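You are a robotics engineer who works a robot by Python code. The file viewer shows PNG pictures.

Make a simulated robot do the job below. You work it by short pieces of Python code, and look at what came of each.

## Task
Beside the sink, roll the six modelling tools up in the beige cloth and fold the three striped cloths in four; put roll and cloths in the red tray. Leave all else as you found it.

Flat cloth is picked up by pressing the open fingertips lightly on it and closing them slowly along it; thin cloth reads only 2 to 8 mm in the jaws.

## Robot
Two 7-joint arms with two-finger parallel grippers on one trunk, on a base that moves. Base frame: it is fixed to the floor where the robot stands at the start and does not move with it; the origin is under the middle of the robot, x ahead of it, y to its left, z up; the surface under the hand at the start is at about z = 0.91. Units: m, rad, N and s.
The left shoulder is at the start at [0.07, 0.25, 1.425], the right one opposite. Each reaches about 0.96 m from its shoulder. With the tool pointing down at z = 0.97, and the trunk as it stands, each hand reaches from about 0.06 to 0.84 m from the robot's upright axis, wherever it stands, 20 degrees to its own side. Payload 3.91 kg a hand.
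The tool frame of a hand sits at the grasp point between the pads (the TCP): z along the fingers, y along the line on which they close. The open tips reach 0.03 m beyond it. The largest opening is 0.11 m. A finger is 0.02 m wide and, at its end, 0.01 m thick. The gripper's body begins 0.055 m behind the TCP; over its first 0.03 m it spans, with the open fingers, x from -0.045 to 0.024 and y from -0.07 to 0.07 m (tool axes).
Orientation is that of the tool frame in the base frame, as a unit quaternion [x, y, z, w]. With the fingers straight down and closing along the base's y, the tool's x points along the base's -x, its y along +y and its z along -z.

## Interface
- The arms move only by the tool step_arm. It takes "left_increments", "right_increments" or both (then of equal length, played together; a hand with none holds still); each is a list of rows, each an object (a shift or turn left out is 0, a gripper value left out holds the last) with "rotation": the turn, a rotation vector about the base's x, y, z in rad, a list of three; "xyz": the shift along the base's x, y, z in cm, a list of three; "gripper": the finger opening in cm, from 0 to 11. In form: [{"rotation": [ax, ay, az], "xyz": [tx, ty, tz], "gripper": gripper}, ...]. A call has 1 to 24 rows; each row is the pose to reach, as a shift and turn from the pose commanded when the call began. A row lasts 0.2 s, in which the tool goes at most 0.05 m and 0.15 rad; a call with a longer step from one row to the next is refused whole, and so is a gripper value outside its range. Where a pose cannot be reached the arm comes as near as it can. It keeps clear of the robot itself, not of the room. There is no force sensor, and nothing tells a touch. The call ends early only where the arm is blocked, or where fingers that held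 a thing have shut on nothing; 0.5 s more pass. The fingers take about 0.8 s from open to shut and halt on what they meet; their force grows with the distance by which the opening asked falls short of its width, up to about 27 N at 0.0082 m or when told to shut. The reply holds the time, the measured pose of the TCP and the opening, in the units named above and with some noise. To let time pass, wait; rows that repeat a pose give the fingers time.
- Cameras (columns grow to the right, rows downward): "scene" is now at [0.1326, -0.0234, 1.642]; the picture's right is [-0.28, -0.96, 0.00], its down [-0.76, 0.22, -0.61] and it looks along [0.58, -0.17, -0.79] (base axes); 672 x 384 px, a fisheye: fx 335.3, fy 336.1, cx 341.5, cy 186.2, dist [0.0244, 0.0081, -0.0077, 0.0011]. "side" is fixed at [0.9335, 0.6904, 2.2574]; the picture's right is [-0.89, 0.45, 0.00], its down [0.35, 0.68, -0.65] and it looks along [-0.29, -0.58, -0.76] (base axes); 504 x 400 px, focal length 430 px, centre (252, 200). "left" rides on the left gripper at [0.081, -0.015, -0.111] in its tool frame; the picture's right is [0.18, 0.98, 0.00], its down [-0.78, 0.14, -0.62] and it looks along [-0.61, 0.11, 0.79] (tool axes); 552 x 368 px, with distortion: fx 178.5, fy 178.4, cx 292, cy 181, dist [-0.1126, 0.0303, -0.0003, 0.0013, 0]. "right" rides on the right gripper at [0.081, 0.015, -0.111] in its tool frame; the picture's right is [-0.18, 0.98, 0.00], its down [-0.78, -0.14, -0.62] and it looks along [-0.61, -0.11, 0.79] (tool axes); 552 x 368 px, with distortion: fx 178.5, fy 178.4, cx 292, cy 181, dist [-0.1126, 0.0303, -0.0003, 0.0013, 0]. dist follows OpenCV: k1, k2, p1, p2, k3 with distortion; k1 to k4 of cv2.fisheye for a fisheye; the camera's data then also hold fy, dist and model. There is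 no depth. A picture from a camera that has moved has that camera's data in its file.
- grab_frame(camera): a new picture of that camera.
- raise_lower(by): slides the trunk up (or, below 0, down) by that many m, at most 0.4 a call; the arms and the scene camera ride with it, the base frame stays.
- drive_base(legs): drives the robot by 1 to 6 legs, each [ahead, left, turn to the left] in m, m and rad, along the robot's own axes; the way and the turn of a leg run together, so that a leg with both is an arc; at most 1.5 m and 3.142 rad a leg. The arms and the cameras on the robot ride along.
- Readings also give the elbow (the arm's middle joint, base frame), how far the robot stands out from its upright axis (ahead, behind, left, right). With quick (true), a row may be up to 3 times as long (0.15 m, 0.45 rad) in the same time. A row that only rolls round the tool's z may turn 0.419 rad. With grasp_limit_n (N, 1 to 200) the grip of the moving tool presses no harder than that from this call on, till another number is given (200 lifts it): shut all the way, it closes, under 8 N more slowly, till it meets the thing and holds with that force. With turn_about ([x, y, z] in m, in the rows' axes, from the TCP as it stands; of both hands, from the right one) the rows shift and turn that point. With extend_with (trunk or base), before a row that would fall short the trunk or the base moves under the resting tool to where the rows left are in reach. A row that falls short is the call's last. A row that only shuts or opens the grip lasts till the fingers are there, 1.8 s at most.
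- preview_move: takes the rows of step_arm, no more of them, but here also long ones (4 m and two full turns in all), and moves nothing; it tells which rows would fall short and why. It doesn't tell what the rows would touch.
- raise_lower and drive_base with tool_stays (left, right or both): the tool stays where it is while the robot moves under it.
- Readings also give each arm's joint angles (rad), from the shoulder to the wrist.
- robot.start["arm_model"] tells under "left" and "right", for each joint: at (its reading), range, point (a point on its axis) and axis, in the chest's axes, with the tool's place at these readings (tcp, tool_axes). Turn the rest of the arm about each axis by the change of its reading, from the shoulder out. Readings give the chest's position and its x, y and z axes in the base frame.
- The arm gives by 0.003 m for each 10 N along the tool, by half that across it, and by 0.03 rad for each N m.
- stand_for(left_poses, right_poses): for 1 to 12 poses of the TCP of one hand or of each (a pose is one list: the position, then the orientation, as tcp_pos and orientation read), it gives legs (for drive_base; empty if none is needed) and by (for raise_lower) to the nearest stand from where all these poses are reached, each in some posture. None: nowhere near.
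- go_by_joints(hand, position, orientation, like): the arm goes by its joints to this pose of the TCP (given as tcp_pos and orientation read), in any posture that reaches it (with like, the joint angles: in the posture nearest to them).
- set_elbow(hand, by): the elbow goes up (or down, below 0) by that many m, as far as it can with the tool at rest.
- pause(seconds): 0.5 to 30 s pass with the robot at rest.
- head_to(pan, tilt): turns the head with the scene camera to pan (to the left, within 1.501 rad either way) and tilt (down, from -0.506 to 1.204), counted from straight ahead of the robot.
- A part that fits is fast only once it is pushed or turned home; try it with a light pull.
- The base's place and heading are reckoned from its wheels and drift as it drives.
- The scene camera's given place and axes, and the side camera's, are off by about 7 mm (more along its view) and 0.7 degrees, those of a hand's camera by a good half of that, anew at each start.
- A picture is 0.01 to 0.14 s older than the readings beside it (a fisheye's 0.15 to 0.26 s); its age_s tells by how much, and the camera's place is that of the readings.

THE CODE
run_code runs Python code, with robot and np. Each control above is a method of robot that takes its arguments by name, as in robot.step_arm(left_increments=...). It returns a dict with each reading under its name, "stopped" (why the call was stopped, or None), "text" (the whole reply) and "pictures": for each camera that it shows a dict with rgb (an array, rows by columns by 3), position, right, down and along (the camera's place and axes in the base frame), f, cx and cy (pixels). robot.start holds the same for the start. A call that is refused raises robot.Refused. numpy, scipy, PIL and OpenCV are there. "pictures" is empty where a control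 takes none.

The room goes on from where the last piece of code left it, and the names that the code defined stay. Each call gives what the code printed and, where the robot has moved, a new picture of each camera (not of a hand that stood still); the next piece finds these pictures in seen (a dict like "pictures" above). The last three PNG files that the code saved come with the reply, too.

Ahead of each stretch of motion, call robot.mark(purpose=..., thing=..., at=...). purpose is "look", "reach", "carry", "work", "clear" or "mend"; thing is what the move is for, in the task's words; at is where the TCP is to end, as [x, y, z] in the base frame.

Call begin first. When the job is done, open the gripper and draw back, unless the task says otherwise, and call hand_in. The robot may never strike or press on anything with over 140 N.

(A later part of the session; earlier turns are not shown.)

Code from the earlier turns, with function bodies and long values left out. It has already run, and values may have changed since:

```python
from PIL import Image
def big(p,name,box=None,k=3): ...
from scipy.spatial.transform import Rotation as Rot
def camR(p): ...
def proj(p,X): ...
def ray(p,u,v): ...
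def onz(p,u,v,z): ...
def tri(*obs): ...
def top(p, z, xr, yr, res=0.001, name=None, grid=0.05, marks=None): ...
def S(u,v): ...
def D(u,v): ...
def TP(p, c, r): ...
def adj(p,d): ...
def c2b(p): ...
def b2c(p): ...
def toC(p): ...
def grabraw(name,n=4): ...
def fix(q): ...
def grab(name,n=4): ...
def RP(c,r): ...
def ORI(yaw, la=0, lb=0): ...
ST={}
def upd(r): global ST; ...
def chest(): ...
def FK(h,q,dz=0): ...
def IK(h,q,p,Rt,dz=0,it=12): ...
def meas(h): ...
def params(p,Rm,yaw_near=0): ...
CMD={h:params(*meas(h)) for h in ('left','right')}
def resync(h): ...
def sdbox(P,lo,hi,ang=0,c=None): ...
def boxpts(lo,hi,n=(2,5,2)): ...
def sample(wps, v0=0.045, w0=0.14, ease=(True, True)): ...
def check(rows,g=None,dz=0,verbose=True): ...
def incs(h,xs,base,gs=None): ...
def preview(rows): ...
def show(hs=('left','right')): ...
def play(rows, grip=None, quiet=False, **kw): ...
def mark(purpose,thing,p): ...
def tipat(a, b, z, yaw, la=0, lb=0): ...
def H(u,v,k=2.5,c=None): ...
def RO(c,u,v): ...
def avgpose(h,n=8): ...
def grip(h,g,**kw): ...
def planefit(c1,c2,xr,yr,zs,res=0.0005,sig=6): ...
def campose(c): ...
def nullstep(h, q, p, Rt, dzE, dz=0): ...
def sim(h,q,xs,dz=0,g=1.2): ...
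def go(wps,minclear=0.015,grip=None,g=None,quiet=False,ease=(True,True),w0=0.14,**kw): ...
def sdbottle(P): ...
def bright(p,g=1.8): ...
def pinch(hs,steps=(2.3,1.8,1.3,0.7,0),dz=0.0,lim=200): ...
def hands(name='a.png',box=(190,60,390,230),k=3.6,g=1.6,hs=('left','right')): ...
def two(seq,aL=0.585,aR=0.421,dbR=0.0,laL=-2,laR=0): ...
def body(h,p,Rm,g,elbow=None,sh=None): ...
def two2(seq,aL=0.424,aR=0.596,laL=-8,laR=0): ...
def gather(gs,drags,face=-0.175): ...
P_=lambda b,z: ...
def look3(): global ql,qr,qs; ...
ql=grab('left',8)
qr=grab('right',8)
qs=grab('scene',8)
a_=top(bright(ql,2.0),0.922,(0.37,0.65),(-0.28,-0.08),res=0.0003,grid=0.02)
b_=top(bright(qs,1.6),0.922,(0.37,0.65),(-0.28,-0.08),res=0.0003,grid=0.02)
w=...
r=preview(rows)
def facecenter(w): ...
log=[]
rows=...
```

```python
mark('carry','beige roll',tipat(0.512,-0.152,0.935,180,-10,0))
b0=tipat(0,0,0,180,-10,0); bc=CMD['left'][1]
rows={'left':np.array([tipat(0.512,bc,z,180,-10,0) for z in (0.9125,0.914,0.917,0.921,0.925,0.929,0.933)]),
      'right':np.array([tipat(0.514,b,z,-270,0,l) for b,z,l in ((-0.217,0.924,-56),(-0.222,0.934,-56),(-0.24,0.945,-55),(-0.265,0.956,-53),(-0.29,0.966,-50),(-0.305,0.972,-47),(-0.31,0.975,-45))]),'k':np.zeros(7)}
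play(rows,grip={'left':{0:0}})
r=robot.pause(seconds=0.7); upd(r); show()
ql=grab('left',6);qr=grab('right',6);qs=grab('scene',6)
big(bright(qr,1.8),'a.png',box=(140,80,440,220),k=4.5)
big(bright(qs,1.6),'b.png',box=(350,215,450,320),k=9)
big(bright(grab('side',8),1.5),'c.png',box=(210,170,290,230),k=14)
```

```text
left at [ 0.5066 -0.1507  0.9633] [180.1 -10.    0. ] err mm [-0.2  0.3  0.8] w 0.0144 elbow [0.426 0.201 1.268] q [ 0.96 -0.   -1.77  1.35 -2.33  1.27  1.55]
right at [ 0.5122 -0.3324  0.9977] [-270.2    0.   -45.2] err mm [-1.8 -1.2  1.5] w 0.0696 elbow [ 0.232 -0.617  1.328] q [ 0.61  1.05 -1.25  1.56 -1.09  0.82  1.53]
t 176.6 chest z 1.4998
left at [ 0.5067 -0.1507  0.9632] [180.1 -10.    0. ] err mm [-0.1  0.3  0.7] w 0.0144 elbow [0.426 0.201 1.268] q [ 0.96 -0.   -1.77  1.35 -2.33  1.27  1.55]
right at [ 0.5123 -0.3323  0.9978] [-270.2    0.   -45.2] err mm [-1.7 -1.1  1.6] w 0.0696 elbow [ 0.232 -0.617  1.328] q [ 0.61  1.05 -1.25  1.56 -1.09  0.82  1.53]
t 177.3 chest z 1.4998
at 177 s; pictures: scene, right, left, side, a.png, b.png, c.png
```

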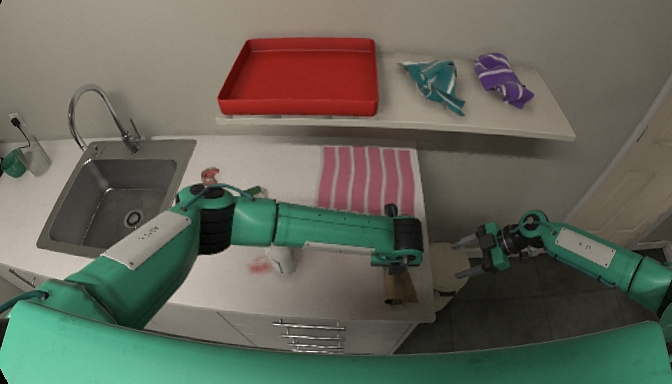

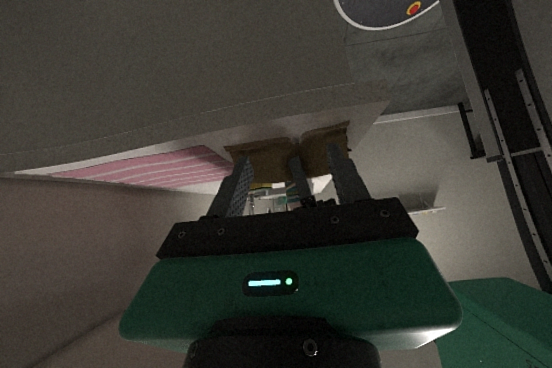

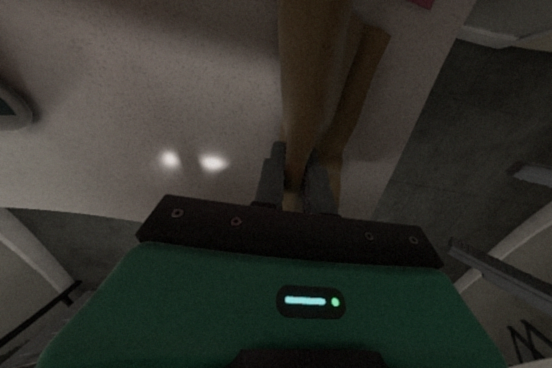

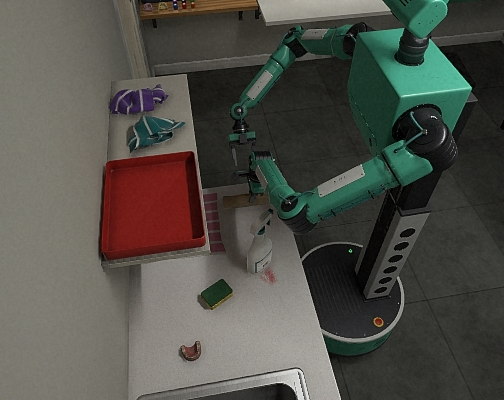

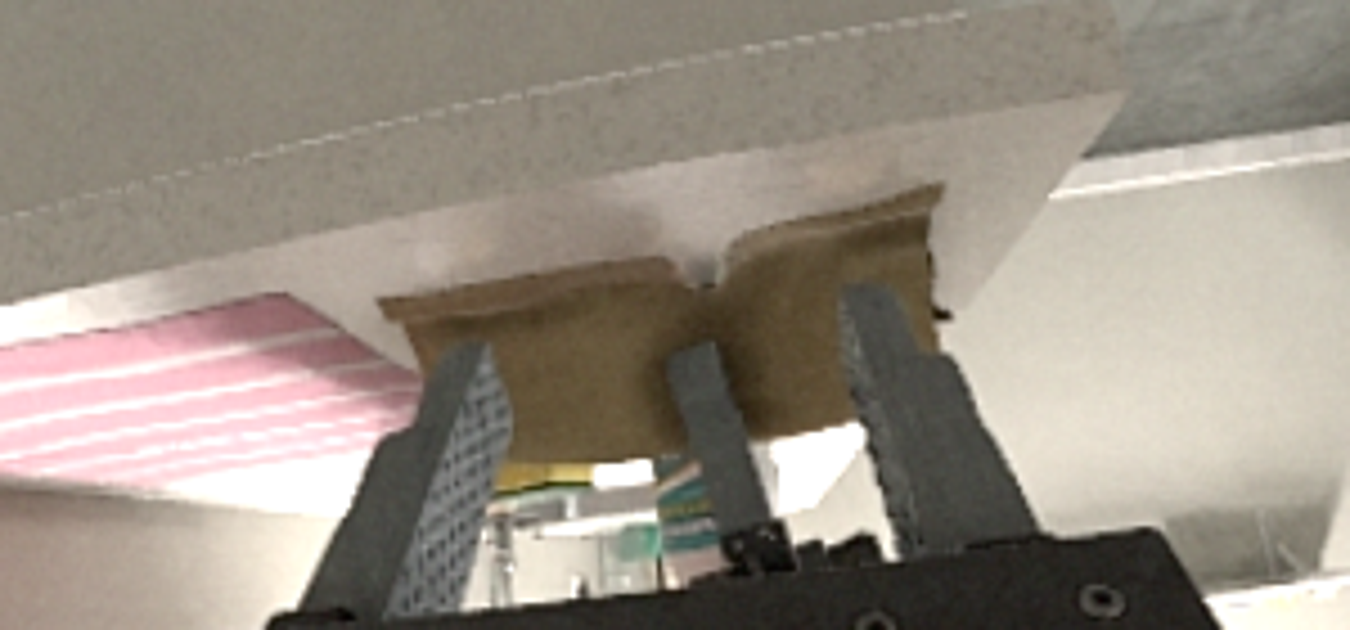

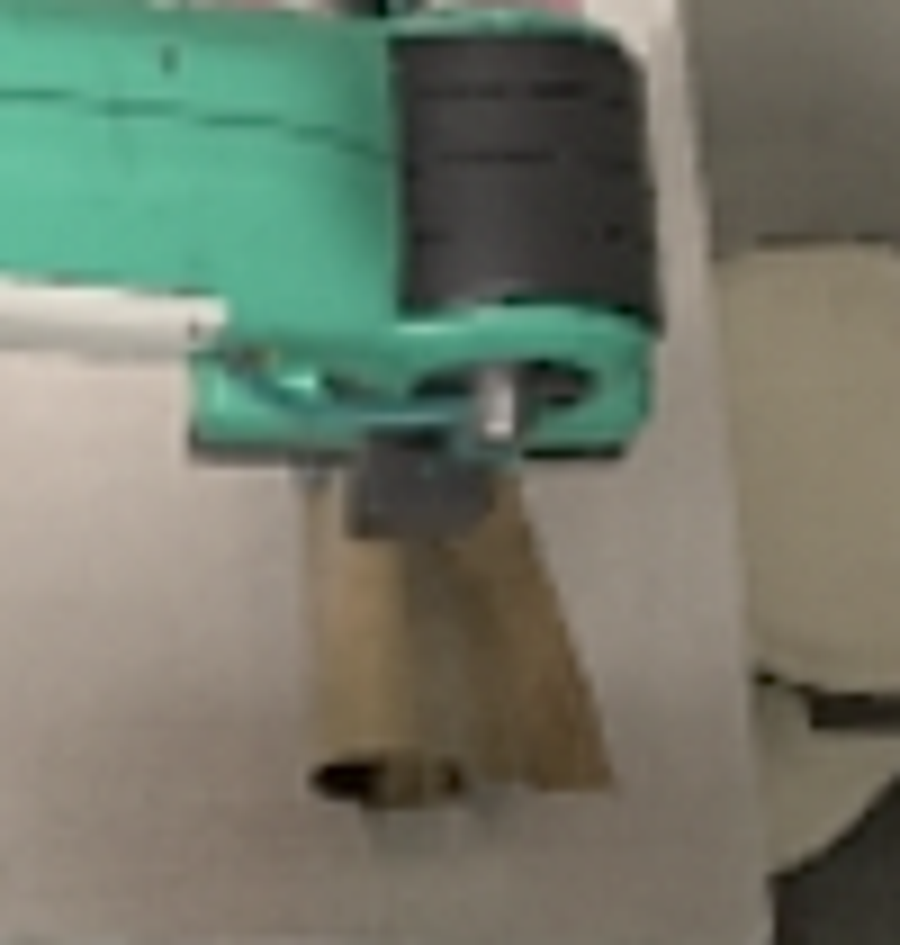

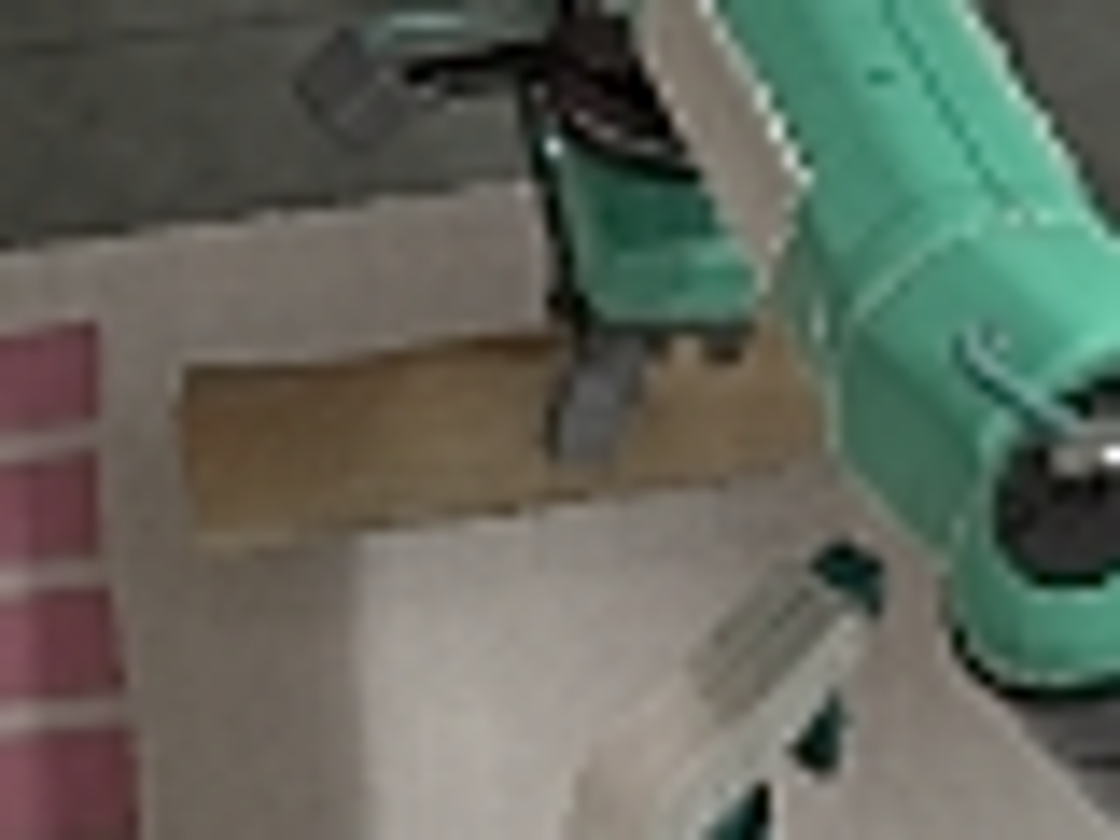

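```python
go({'left':[tipat(0.51,bc,1.01,180,-10,0)],'v':[.02]},g=2)
r=robot.pause(seconds=0.5); upd(r); show(['left'])
ql=grab('left',6);qr=grab('right',6);qs=grab('scene',6)
big(bright(qr,1.8),'a.png',box=(140,80,440,220),k=4.5)
big(bright(qs,1.6),'b.png',box=(350,215,450,320),k=9)
big(bright(grab('side',8),1.5),'c.png',box=(200,150,300,230),k=12)
```

```text
left rows 5 ik err 0.0001 lim 0.40 q [ 1.05  0.03 -1.71  1.5  -2.26  1.4   1.58] elbow [0.446 0.211 1.3  ]
{('left', 'bottle'): (0.025, 'fore', 0)}
left at [ 0.5045 -0.1501  1.041 ] [180.2 -10.    0. ] err mm [-0.2  0.9  1.5] w 0.0144 elbow [0.449 0.216 1.302] q [ 1.06  0.03 -1.72  1.52 -2.26  1.4   1.6 ]
t 178.8 chest z 1.4994
left at [ 0.5043 -0.15    1.0405] [180.2 -10.    0. ] err mm [-0.5  1.   1. ] w 0.0144 elbow [0.448 0.215 1.302] q [ 1.06  0.03 -1.72  1.52 -2.26  1.4   1.6 ]
t 179.4 chest z 1.4994
at 179 s; pictures: scene, left, side, a.png, b.png, c.png
```

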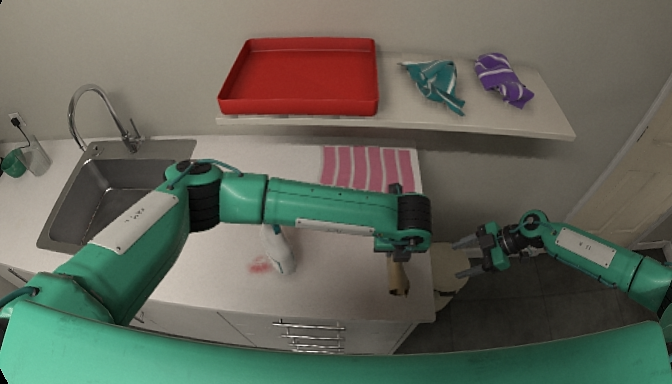

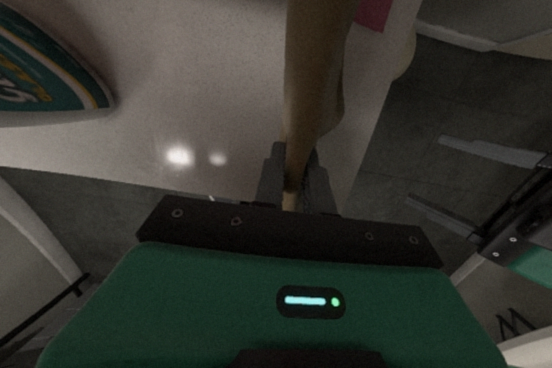

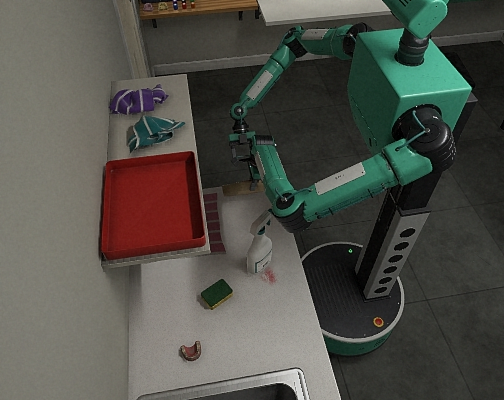

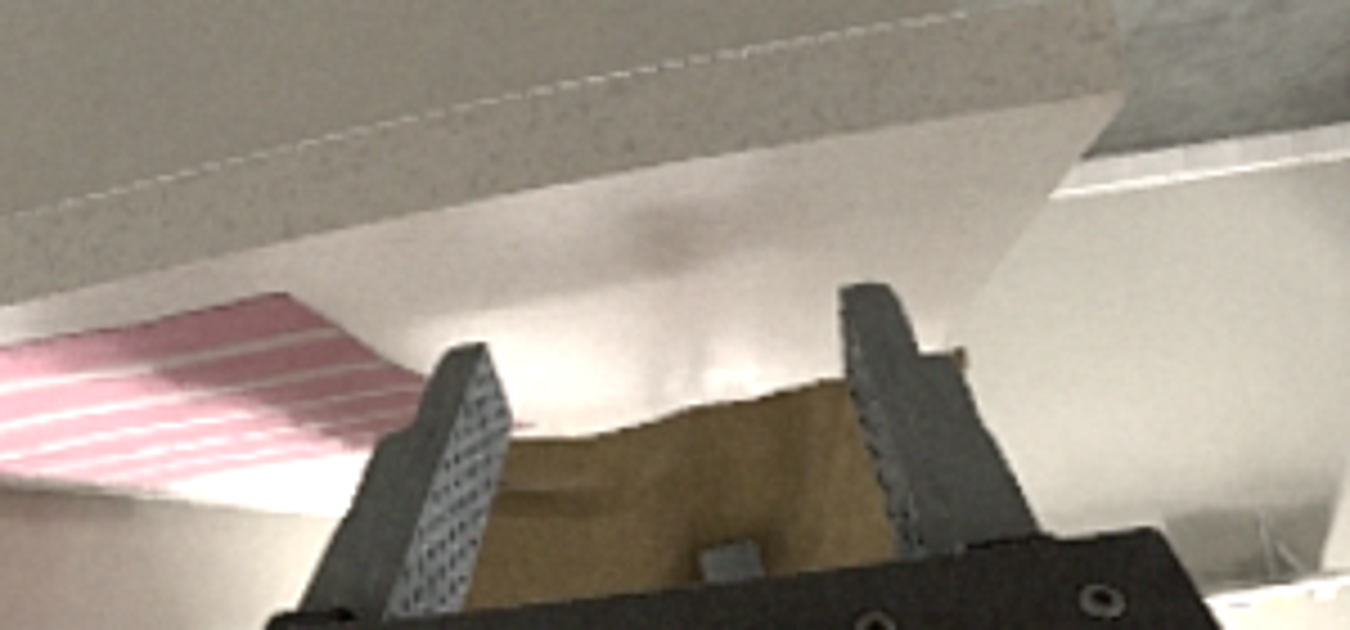

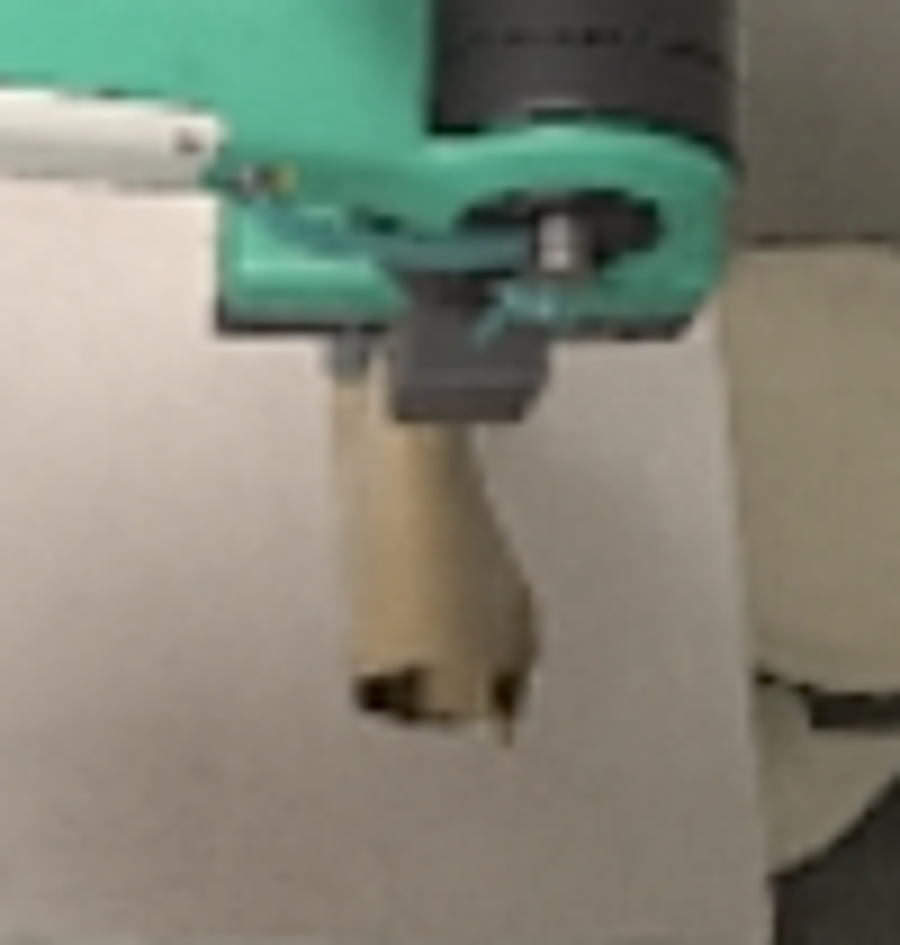

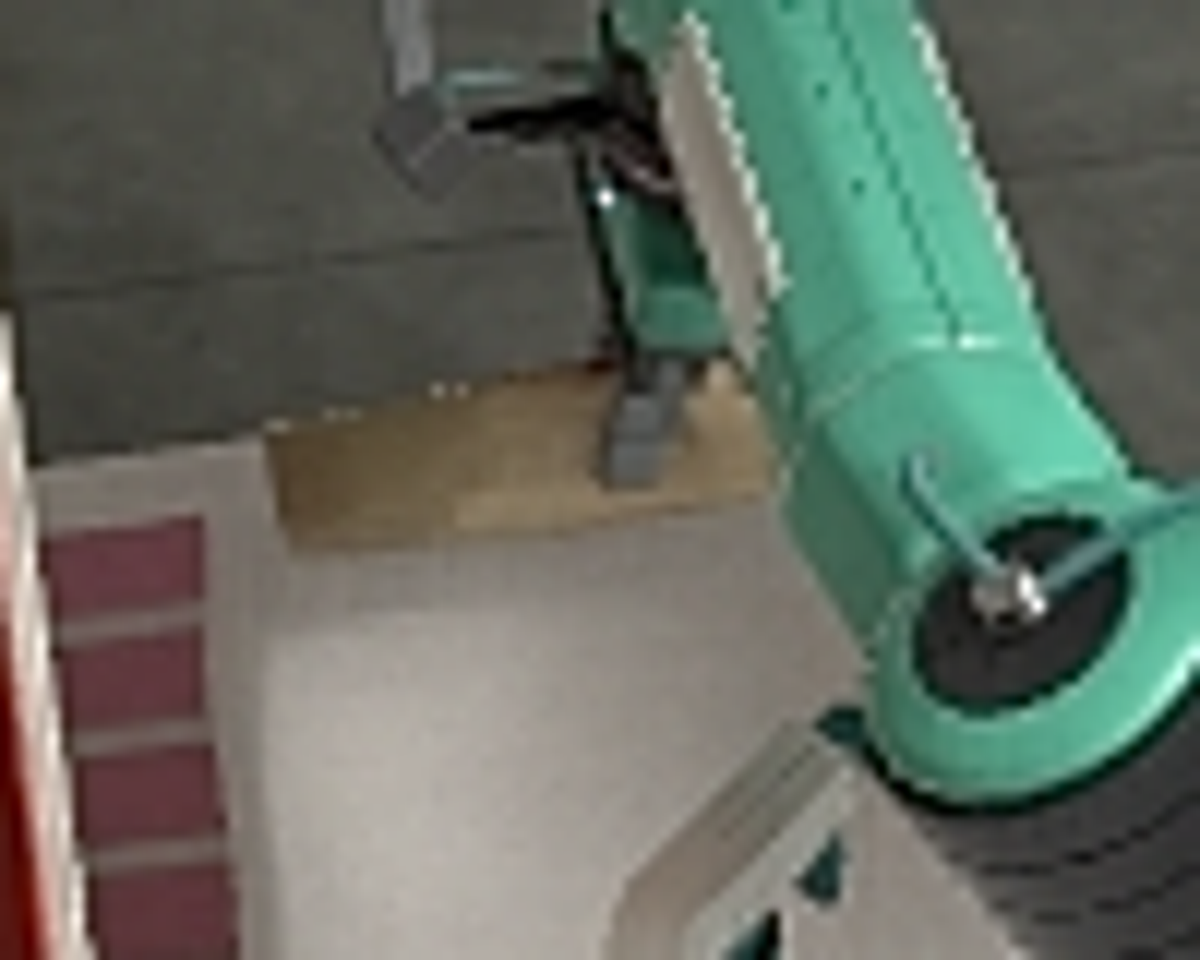

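```python
RG=ORI(180,-10,0)
def rollpose(a,b,z,th):
    Rm=Rot.from_euler('x',th,degrees=True).as_matrix()@RG
    return params(np.array([a,b,z])-0.03*Rm[:,2],Rm,180)
mark('carry','beige roll',rollpose(0.837,0.14,1.27,45))
w={'left':[rollpose(0.505,-0.14,1.22,0),rollpose(0.55,-0.06,1.385,0),rollpose(0.72,0.08,1.395,3),rollpose(0.835,0.185,1.35,12)],'v':[.04,.04,.04,.035]}
rows=sample(w); res=check(rows,g=2); r=preview(rows)
if 'every row' in r['text']:
    play(rows)
    ql=grab('left',6);qs=grab('scene',6)
    top(bright(ql,1.6),1.258,(0.68,1.0),(-0.12,0.30),res=0.0005,grid=0.02,name='a.png')
    big(bright(qs,1.3),'b.png',box=(190,0,400,140),k=6)
    big(bright(grab('side'),1.4),'c.png',box=(80,130,260,290),k=6)
```

```text
left rows 22 ik err 0.0000 lim 0.18 q [ 1.57  0.33 -1.37  0.95 -1.96  1.7   0.55] elbow [0.484 0.331 1.505]
{}
every row is in reach
left at [0.8298 0.1798 1.3803] [178.9 -10.2 -11.8] err mm [0.  1.  1.4] w 0.0144 elbow [0.479 0.343 1.531] q [ 1.66  0.36 -1.54  0.99 -1.81  1.64  0.59]
t 184.3 chest z 1.4981
at 184 s; pictures: scene, left, side, a.png, b.png, c.png
```

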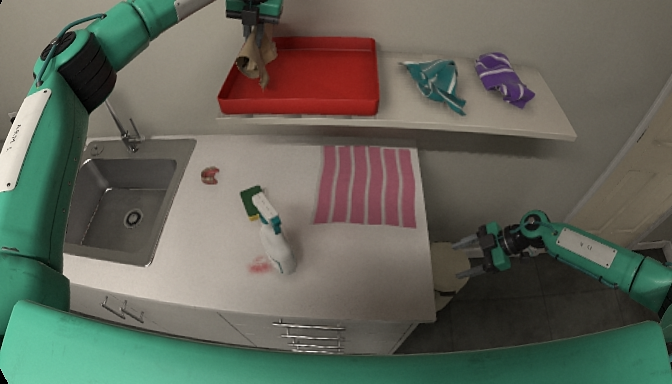

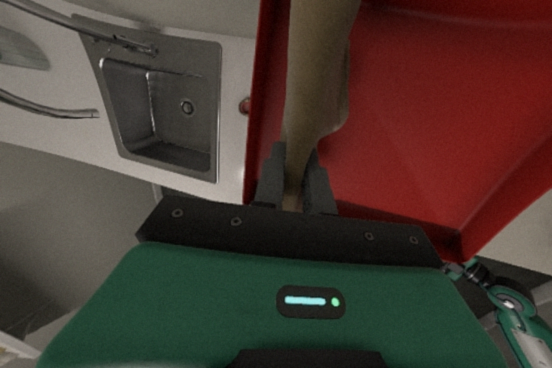

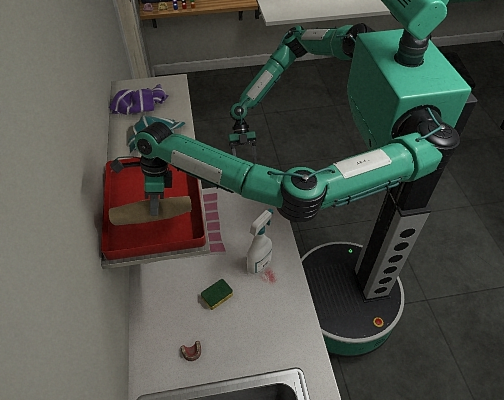

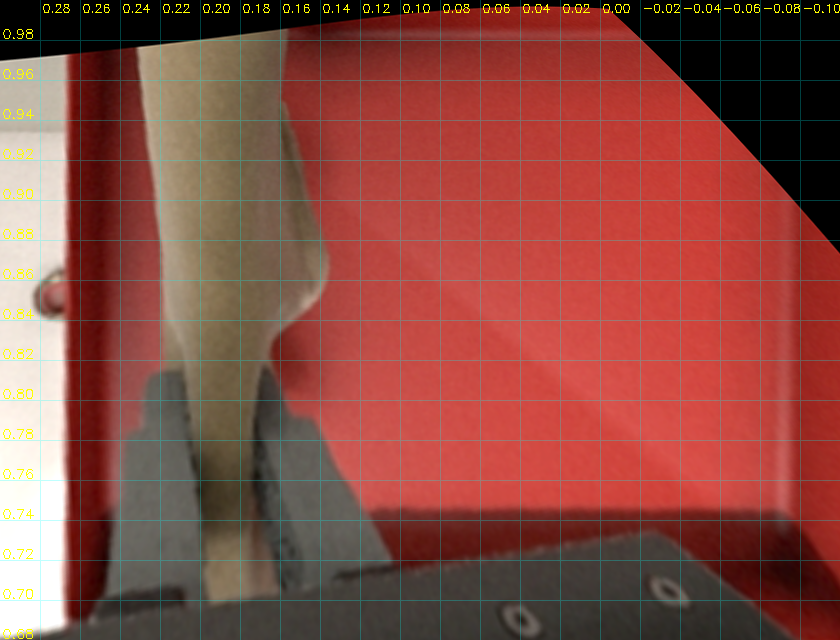

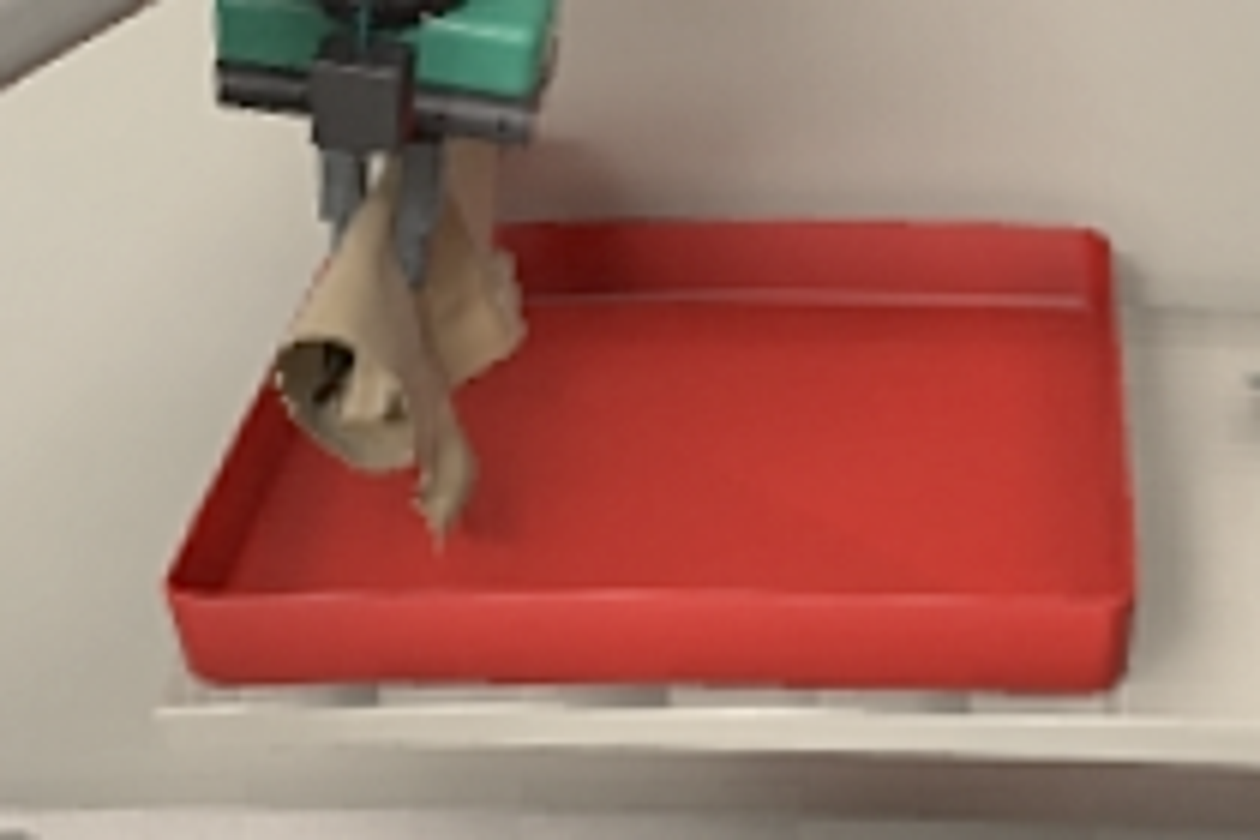

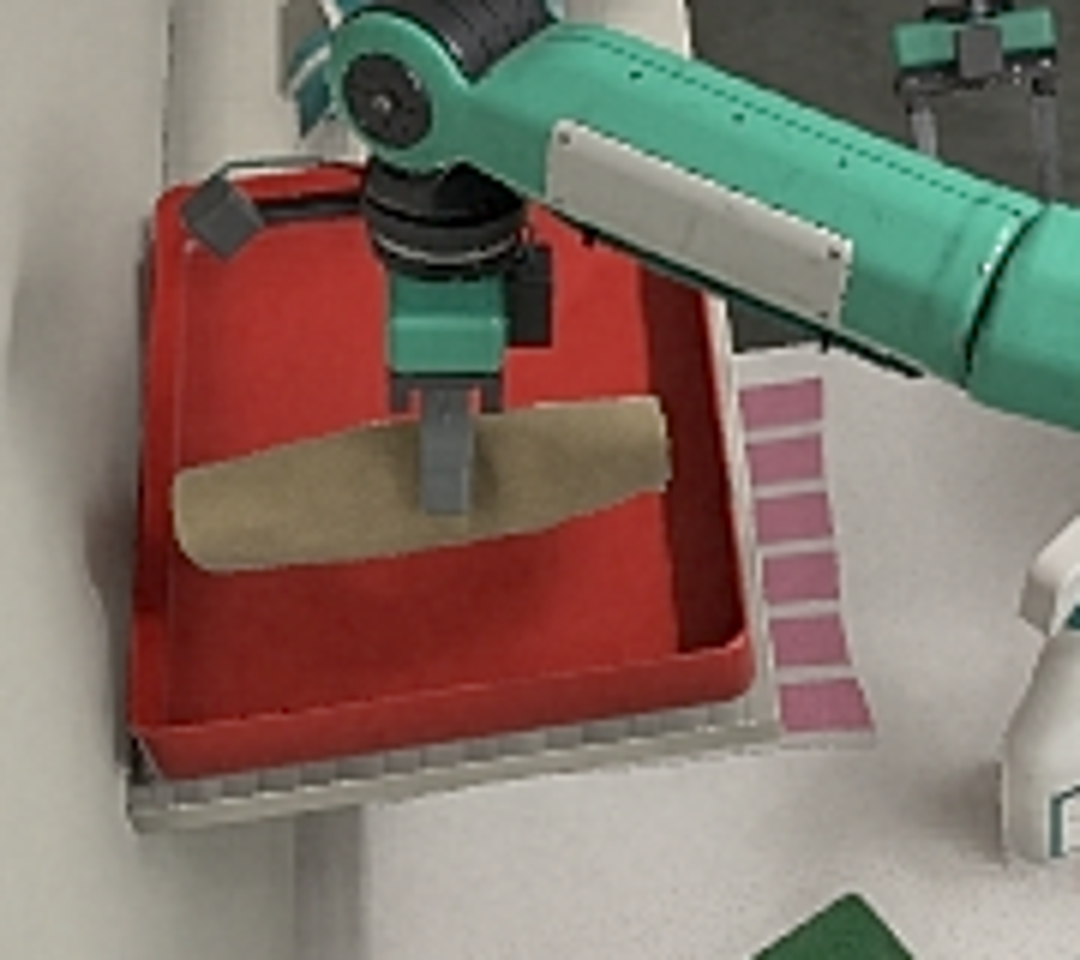

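```python
ZF=1.251
w={'left':[rollpose(0.835,0.205,ZF+0.07,18),rollpose(0.835,0.198,ZF+0.047,28),rollpose(0.835,0.183,ZF+0.031,38),rollpose(0.835,0.168,ZF+0.021,45)],'v':[.02,.012,.008,.008]}
rows=sample(w,w0=0.1); res=check(rows,g=2); r=preview(rows)
if 'every row' in r['text']:
    play(rows)
    ql=grab('left',6);qs=grab('scene',6)
    big(bright(ql,1.6),'a.png',box=(150,0,450,230),k=4)
    big(bright(qs,1.3),'b.png',box=(205,30,325,120),k=10)
    big(bright(grab('side'),1.4),'c.png',box=(95,170,215,270),k=9)
```

```text
left rows 12 ik err 0.0001 lim 0.27 q [ 1.57  0.06 -1.85  0.77 -2.08  1.73  0.62] elbow [0.502 0.229 1.493]
{('left', 'shelf'): (0.004, 'tip', 11), ('left', 'tray'): (-0.001, 'tip', 11)}
every row is in reach
left at [0.8295 0.148  1.2942] [175.8 -11.2 -44.4] err mm [-0.3  0.9  1.3] w 0.0144 elbow [0.5   0.239 1.496] q [ 1.58  0.09 -1.84  0.82 -2.09  1.75  0.64]
t 187.8 chest z 1.498
at 188 s; pictures: scene, left, side, a.png, b.png, c.png
```

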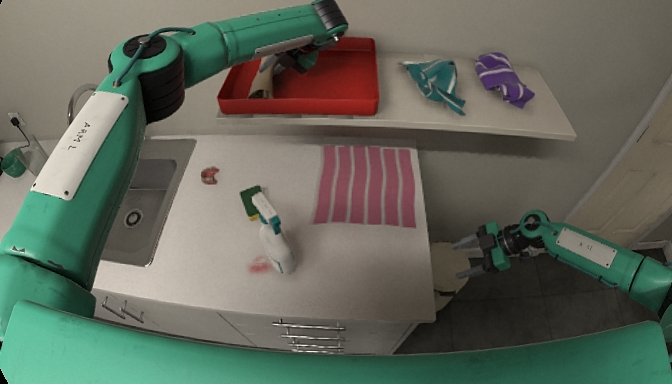

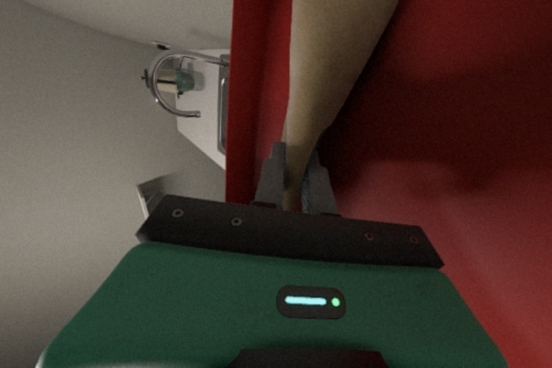

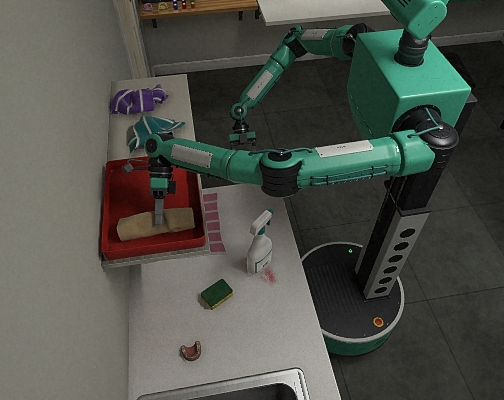

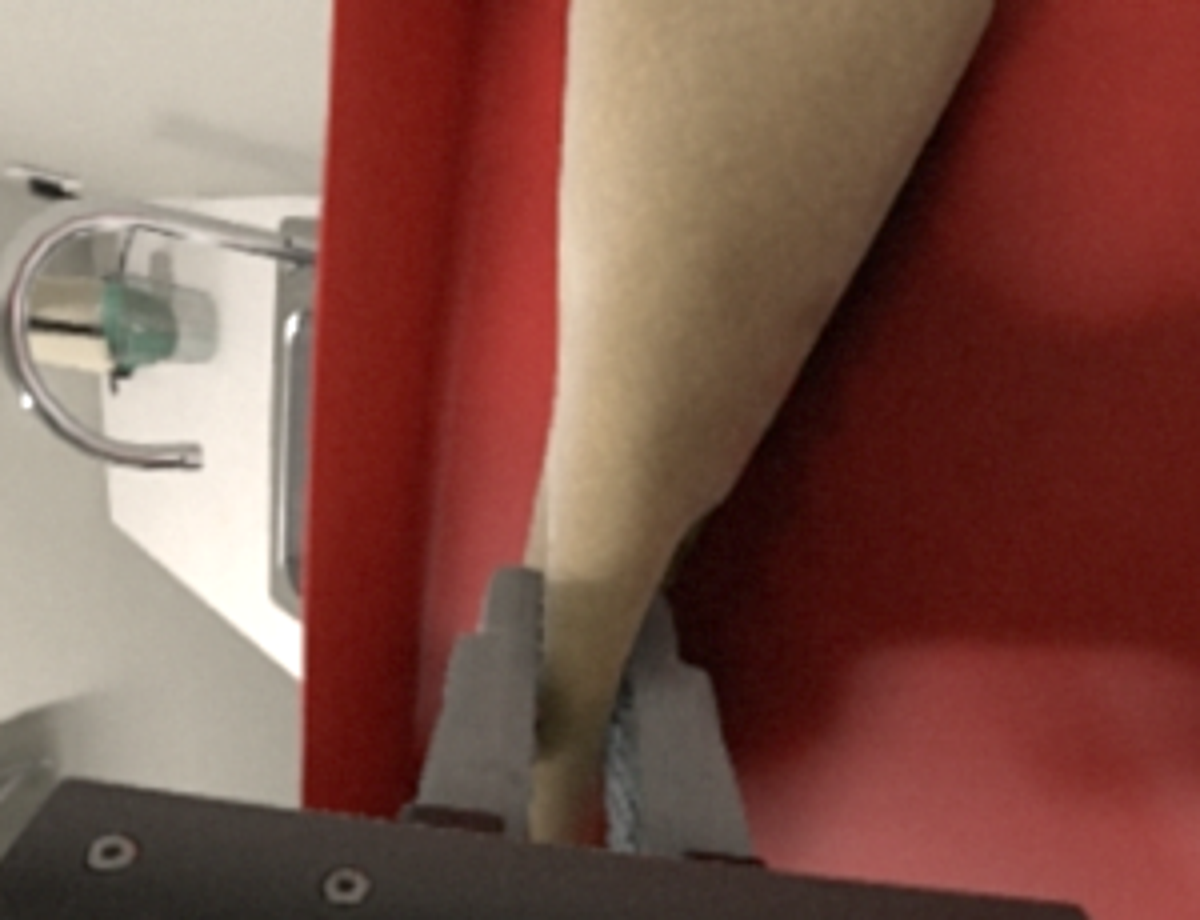

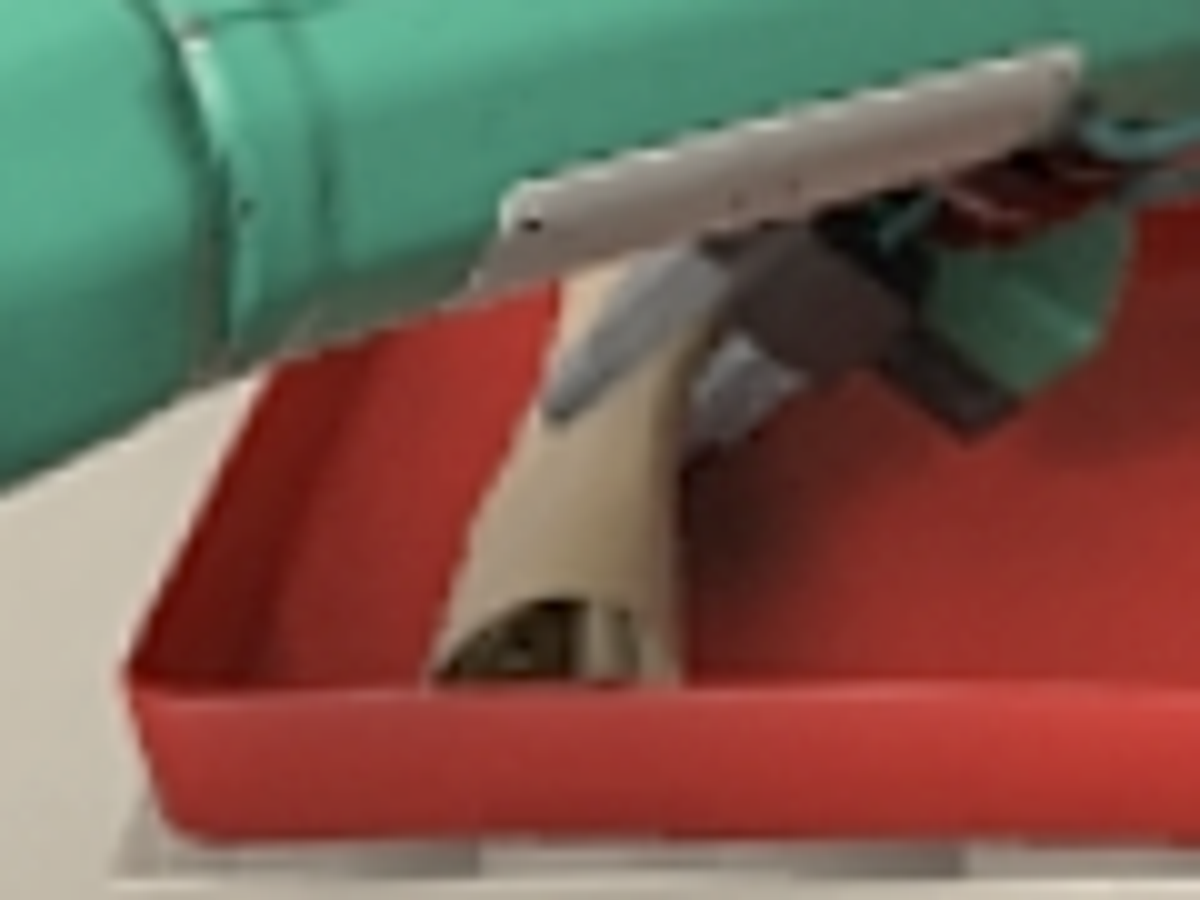

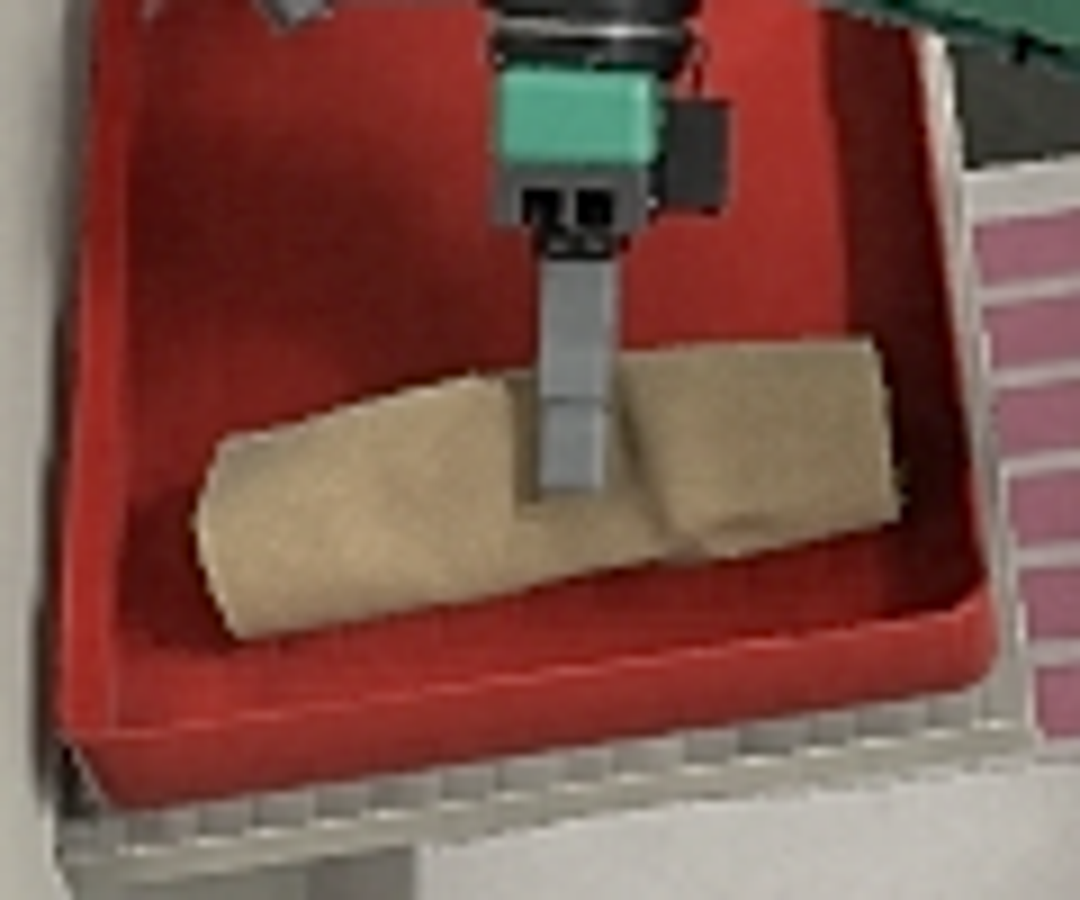

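```python
go({'left':[rollpose(0.835,0.159,ZF+0.015,45)],'v':[.005]},g=2,minclear=-0.02)
ql=grab('left',6);qs=grab('scene',6)
big(bright(ql,2.0),'a.png',box=(150,0,450,230),k=3.5)
big(bright(qs,1.3),'b.png',box=(205,30,325,120),k=8)
big(bright(grab('side'),1.4),'c.png',box=(95,170,215,270),k=8)
```

```text
left rows 4 ik err 0.0000 lim 0.27 q [ 1.56  0.04 -1.84  0.74 -2.1   1.73  0.62] elbow [0.501 0.219 1.487]
{('left', 'shelf'): (-0.002, 'tip', 3), ('left', 'tray'): (-0.004, 'tip', 1)}
left at [0.8294 0.1389 1.2877] [175.7 -11.1 -44.4] err mm [-0.4  0.8  0.8] w 0.0144 elbow [0.5   0.229 1.492] q [ 1.57  0.06 -1.84  0.79 -2.09  1.74  0.64]
t 189.0 chest z 1.498
at 189 s; pictures: scene, left, side, a.png, b.png, c.png
```

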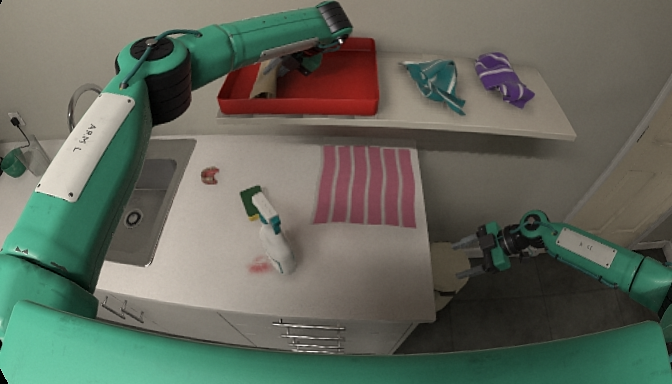

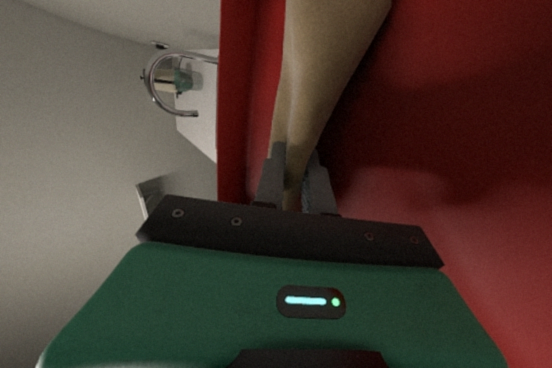

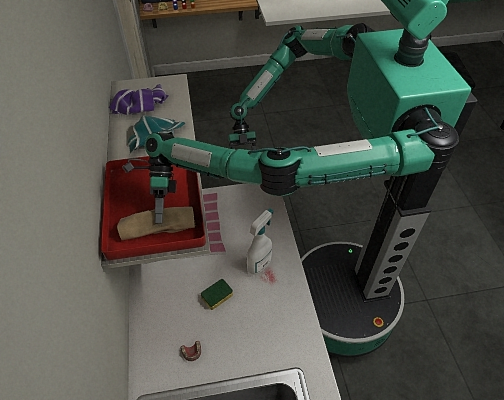

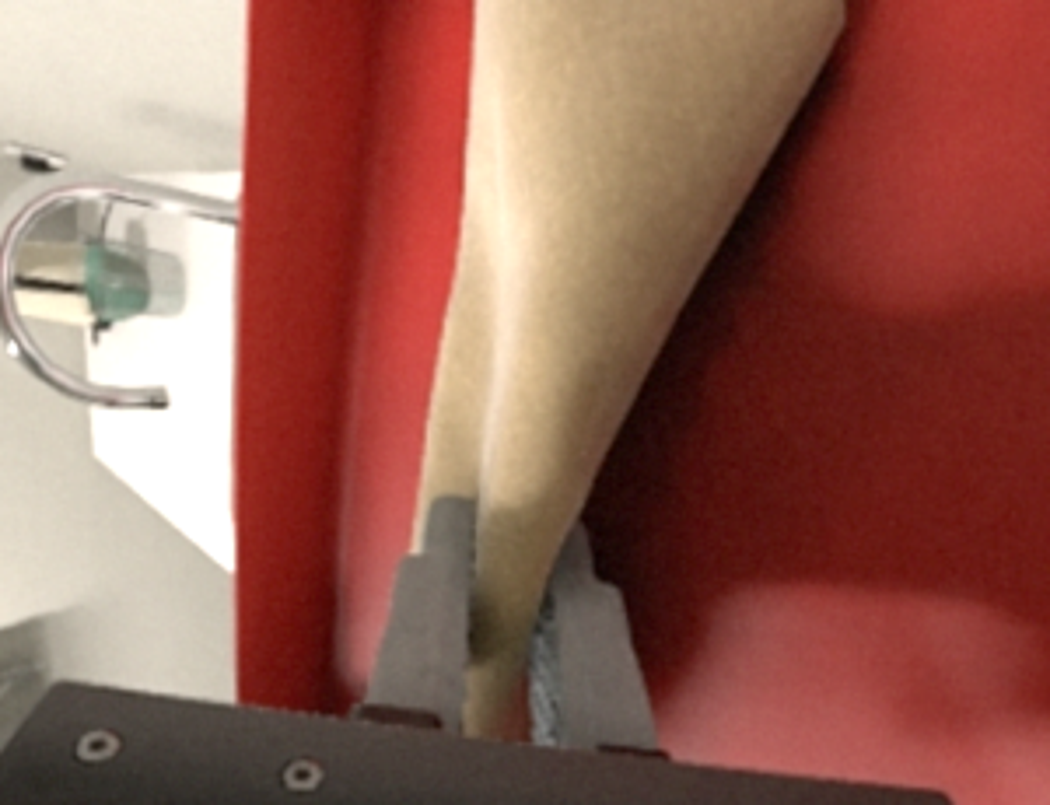

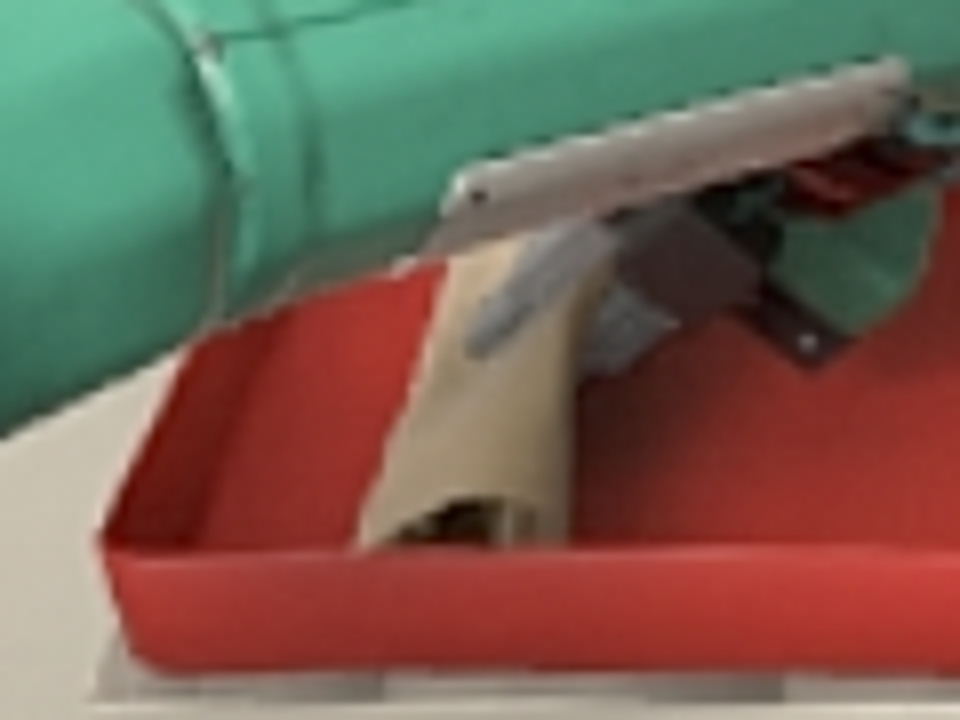

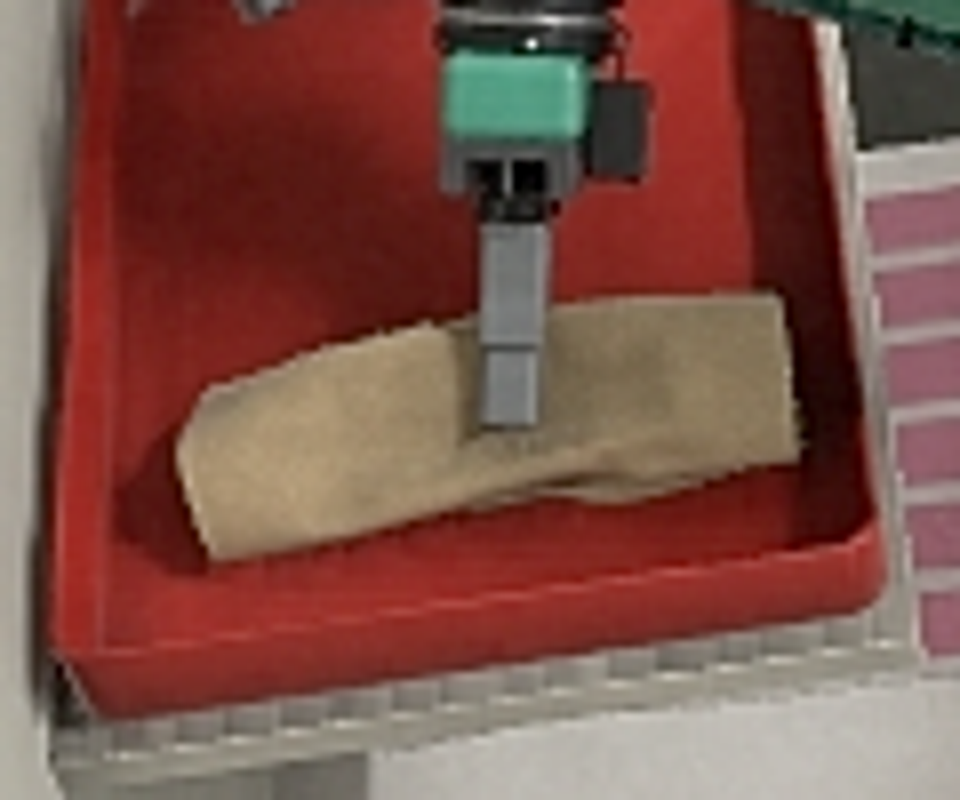

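```python
mark('clear','beige roll',rollpose(0.80,0.11,ZF+0.12,25))
rows={'left':np.array([rollpose(0.835,0.159+d*.707,ZF+0.015+d*.707,45) for d in (0.002,0.005,0.007)]),'k':np.zeros(3)}
play(rows,grip={'left':{0:2.0,1:2.6,2:3.2}},quiet=True)
go({'left':[rollpose(0.83,0.132,ZF+0.05,45),rollpose(0.80,0.11,ZF+0.12,25)],'v':[.012,.035]},g=3.2,minclear=-0.02)
ql=grab('left',6);qs=grab('scene',6)
big(bright(ql,1.6),'a.png',box=(100,0,450,230),k=3.5)
big(bright(qs,1.3),'b.png',box=(205,30,325,120),k=8)
big(bright(grab('side'),1.4),'c.png',box=(95,170,215,270),k=8)
```

```text
left rows 8 ik err 0.0001 lim 0.21 q [ 1.7   0.18 -1.62  1.01 -1.88  1.8   0.72] elbow [0.494 0.274 1.549]
{('left', 'shelf'): (-0.001, 'tip', 0), ('left', 'tray'): (-0.003, 'tip', 0)}
left at [0.795  0.0972 1.3996] [177.5 -10.5 -24.7] err mm [ 0.2 -0.4  1.8] w 0.0314 elbow [0.493 0.281 1.55 ] q [ 1.7   0.2  -1.61  1.04 -1.89  1.81  0.73]
t 192.5 chest z 1.498
at 192 s; pictures: scene, left, side, a.png, b.png, c.png
```

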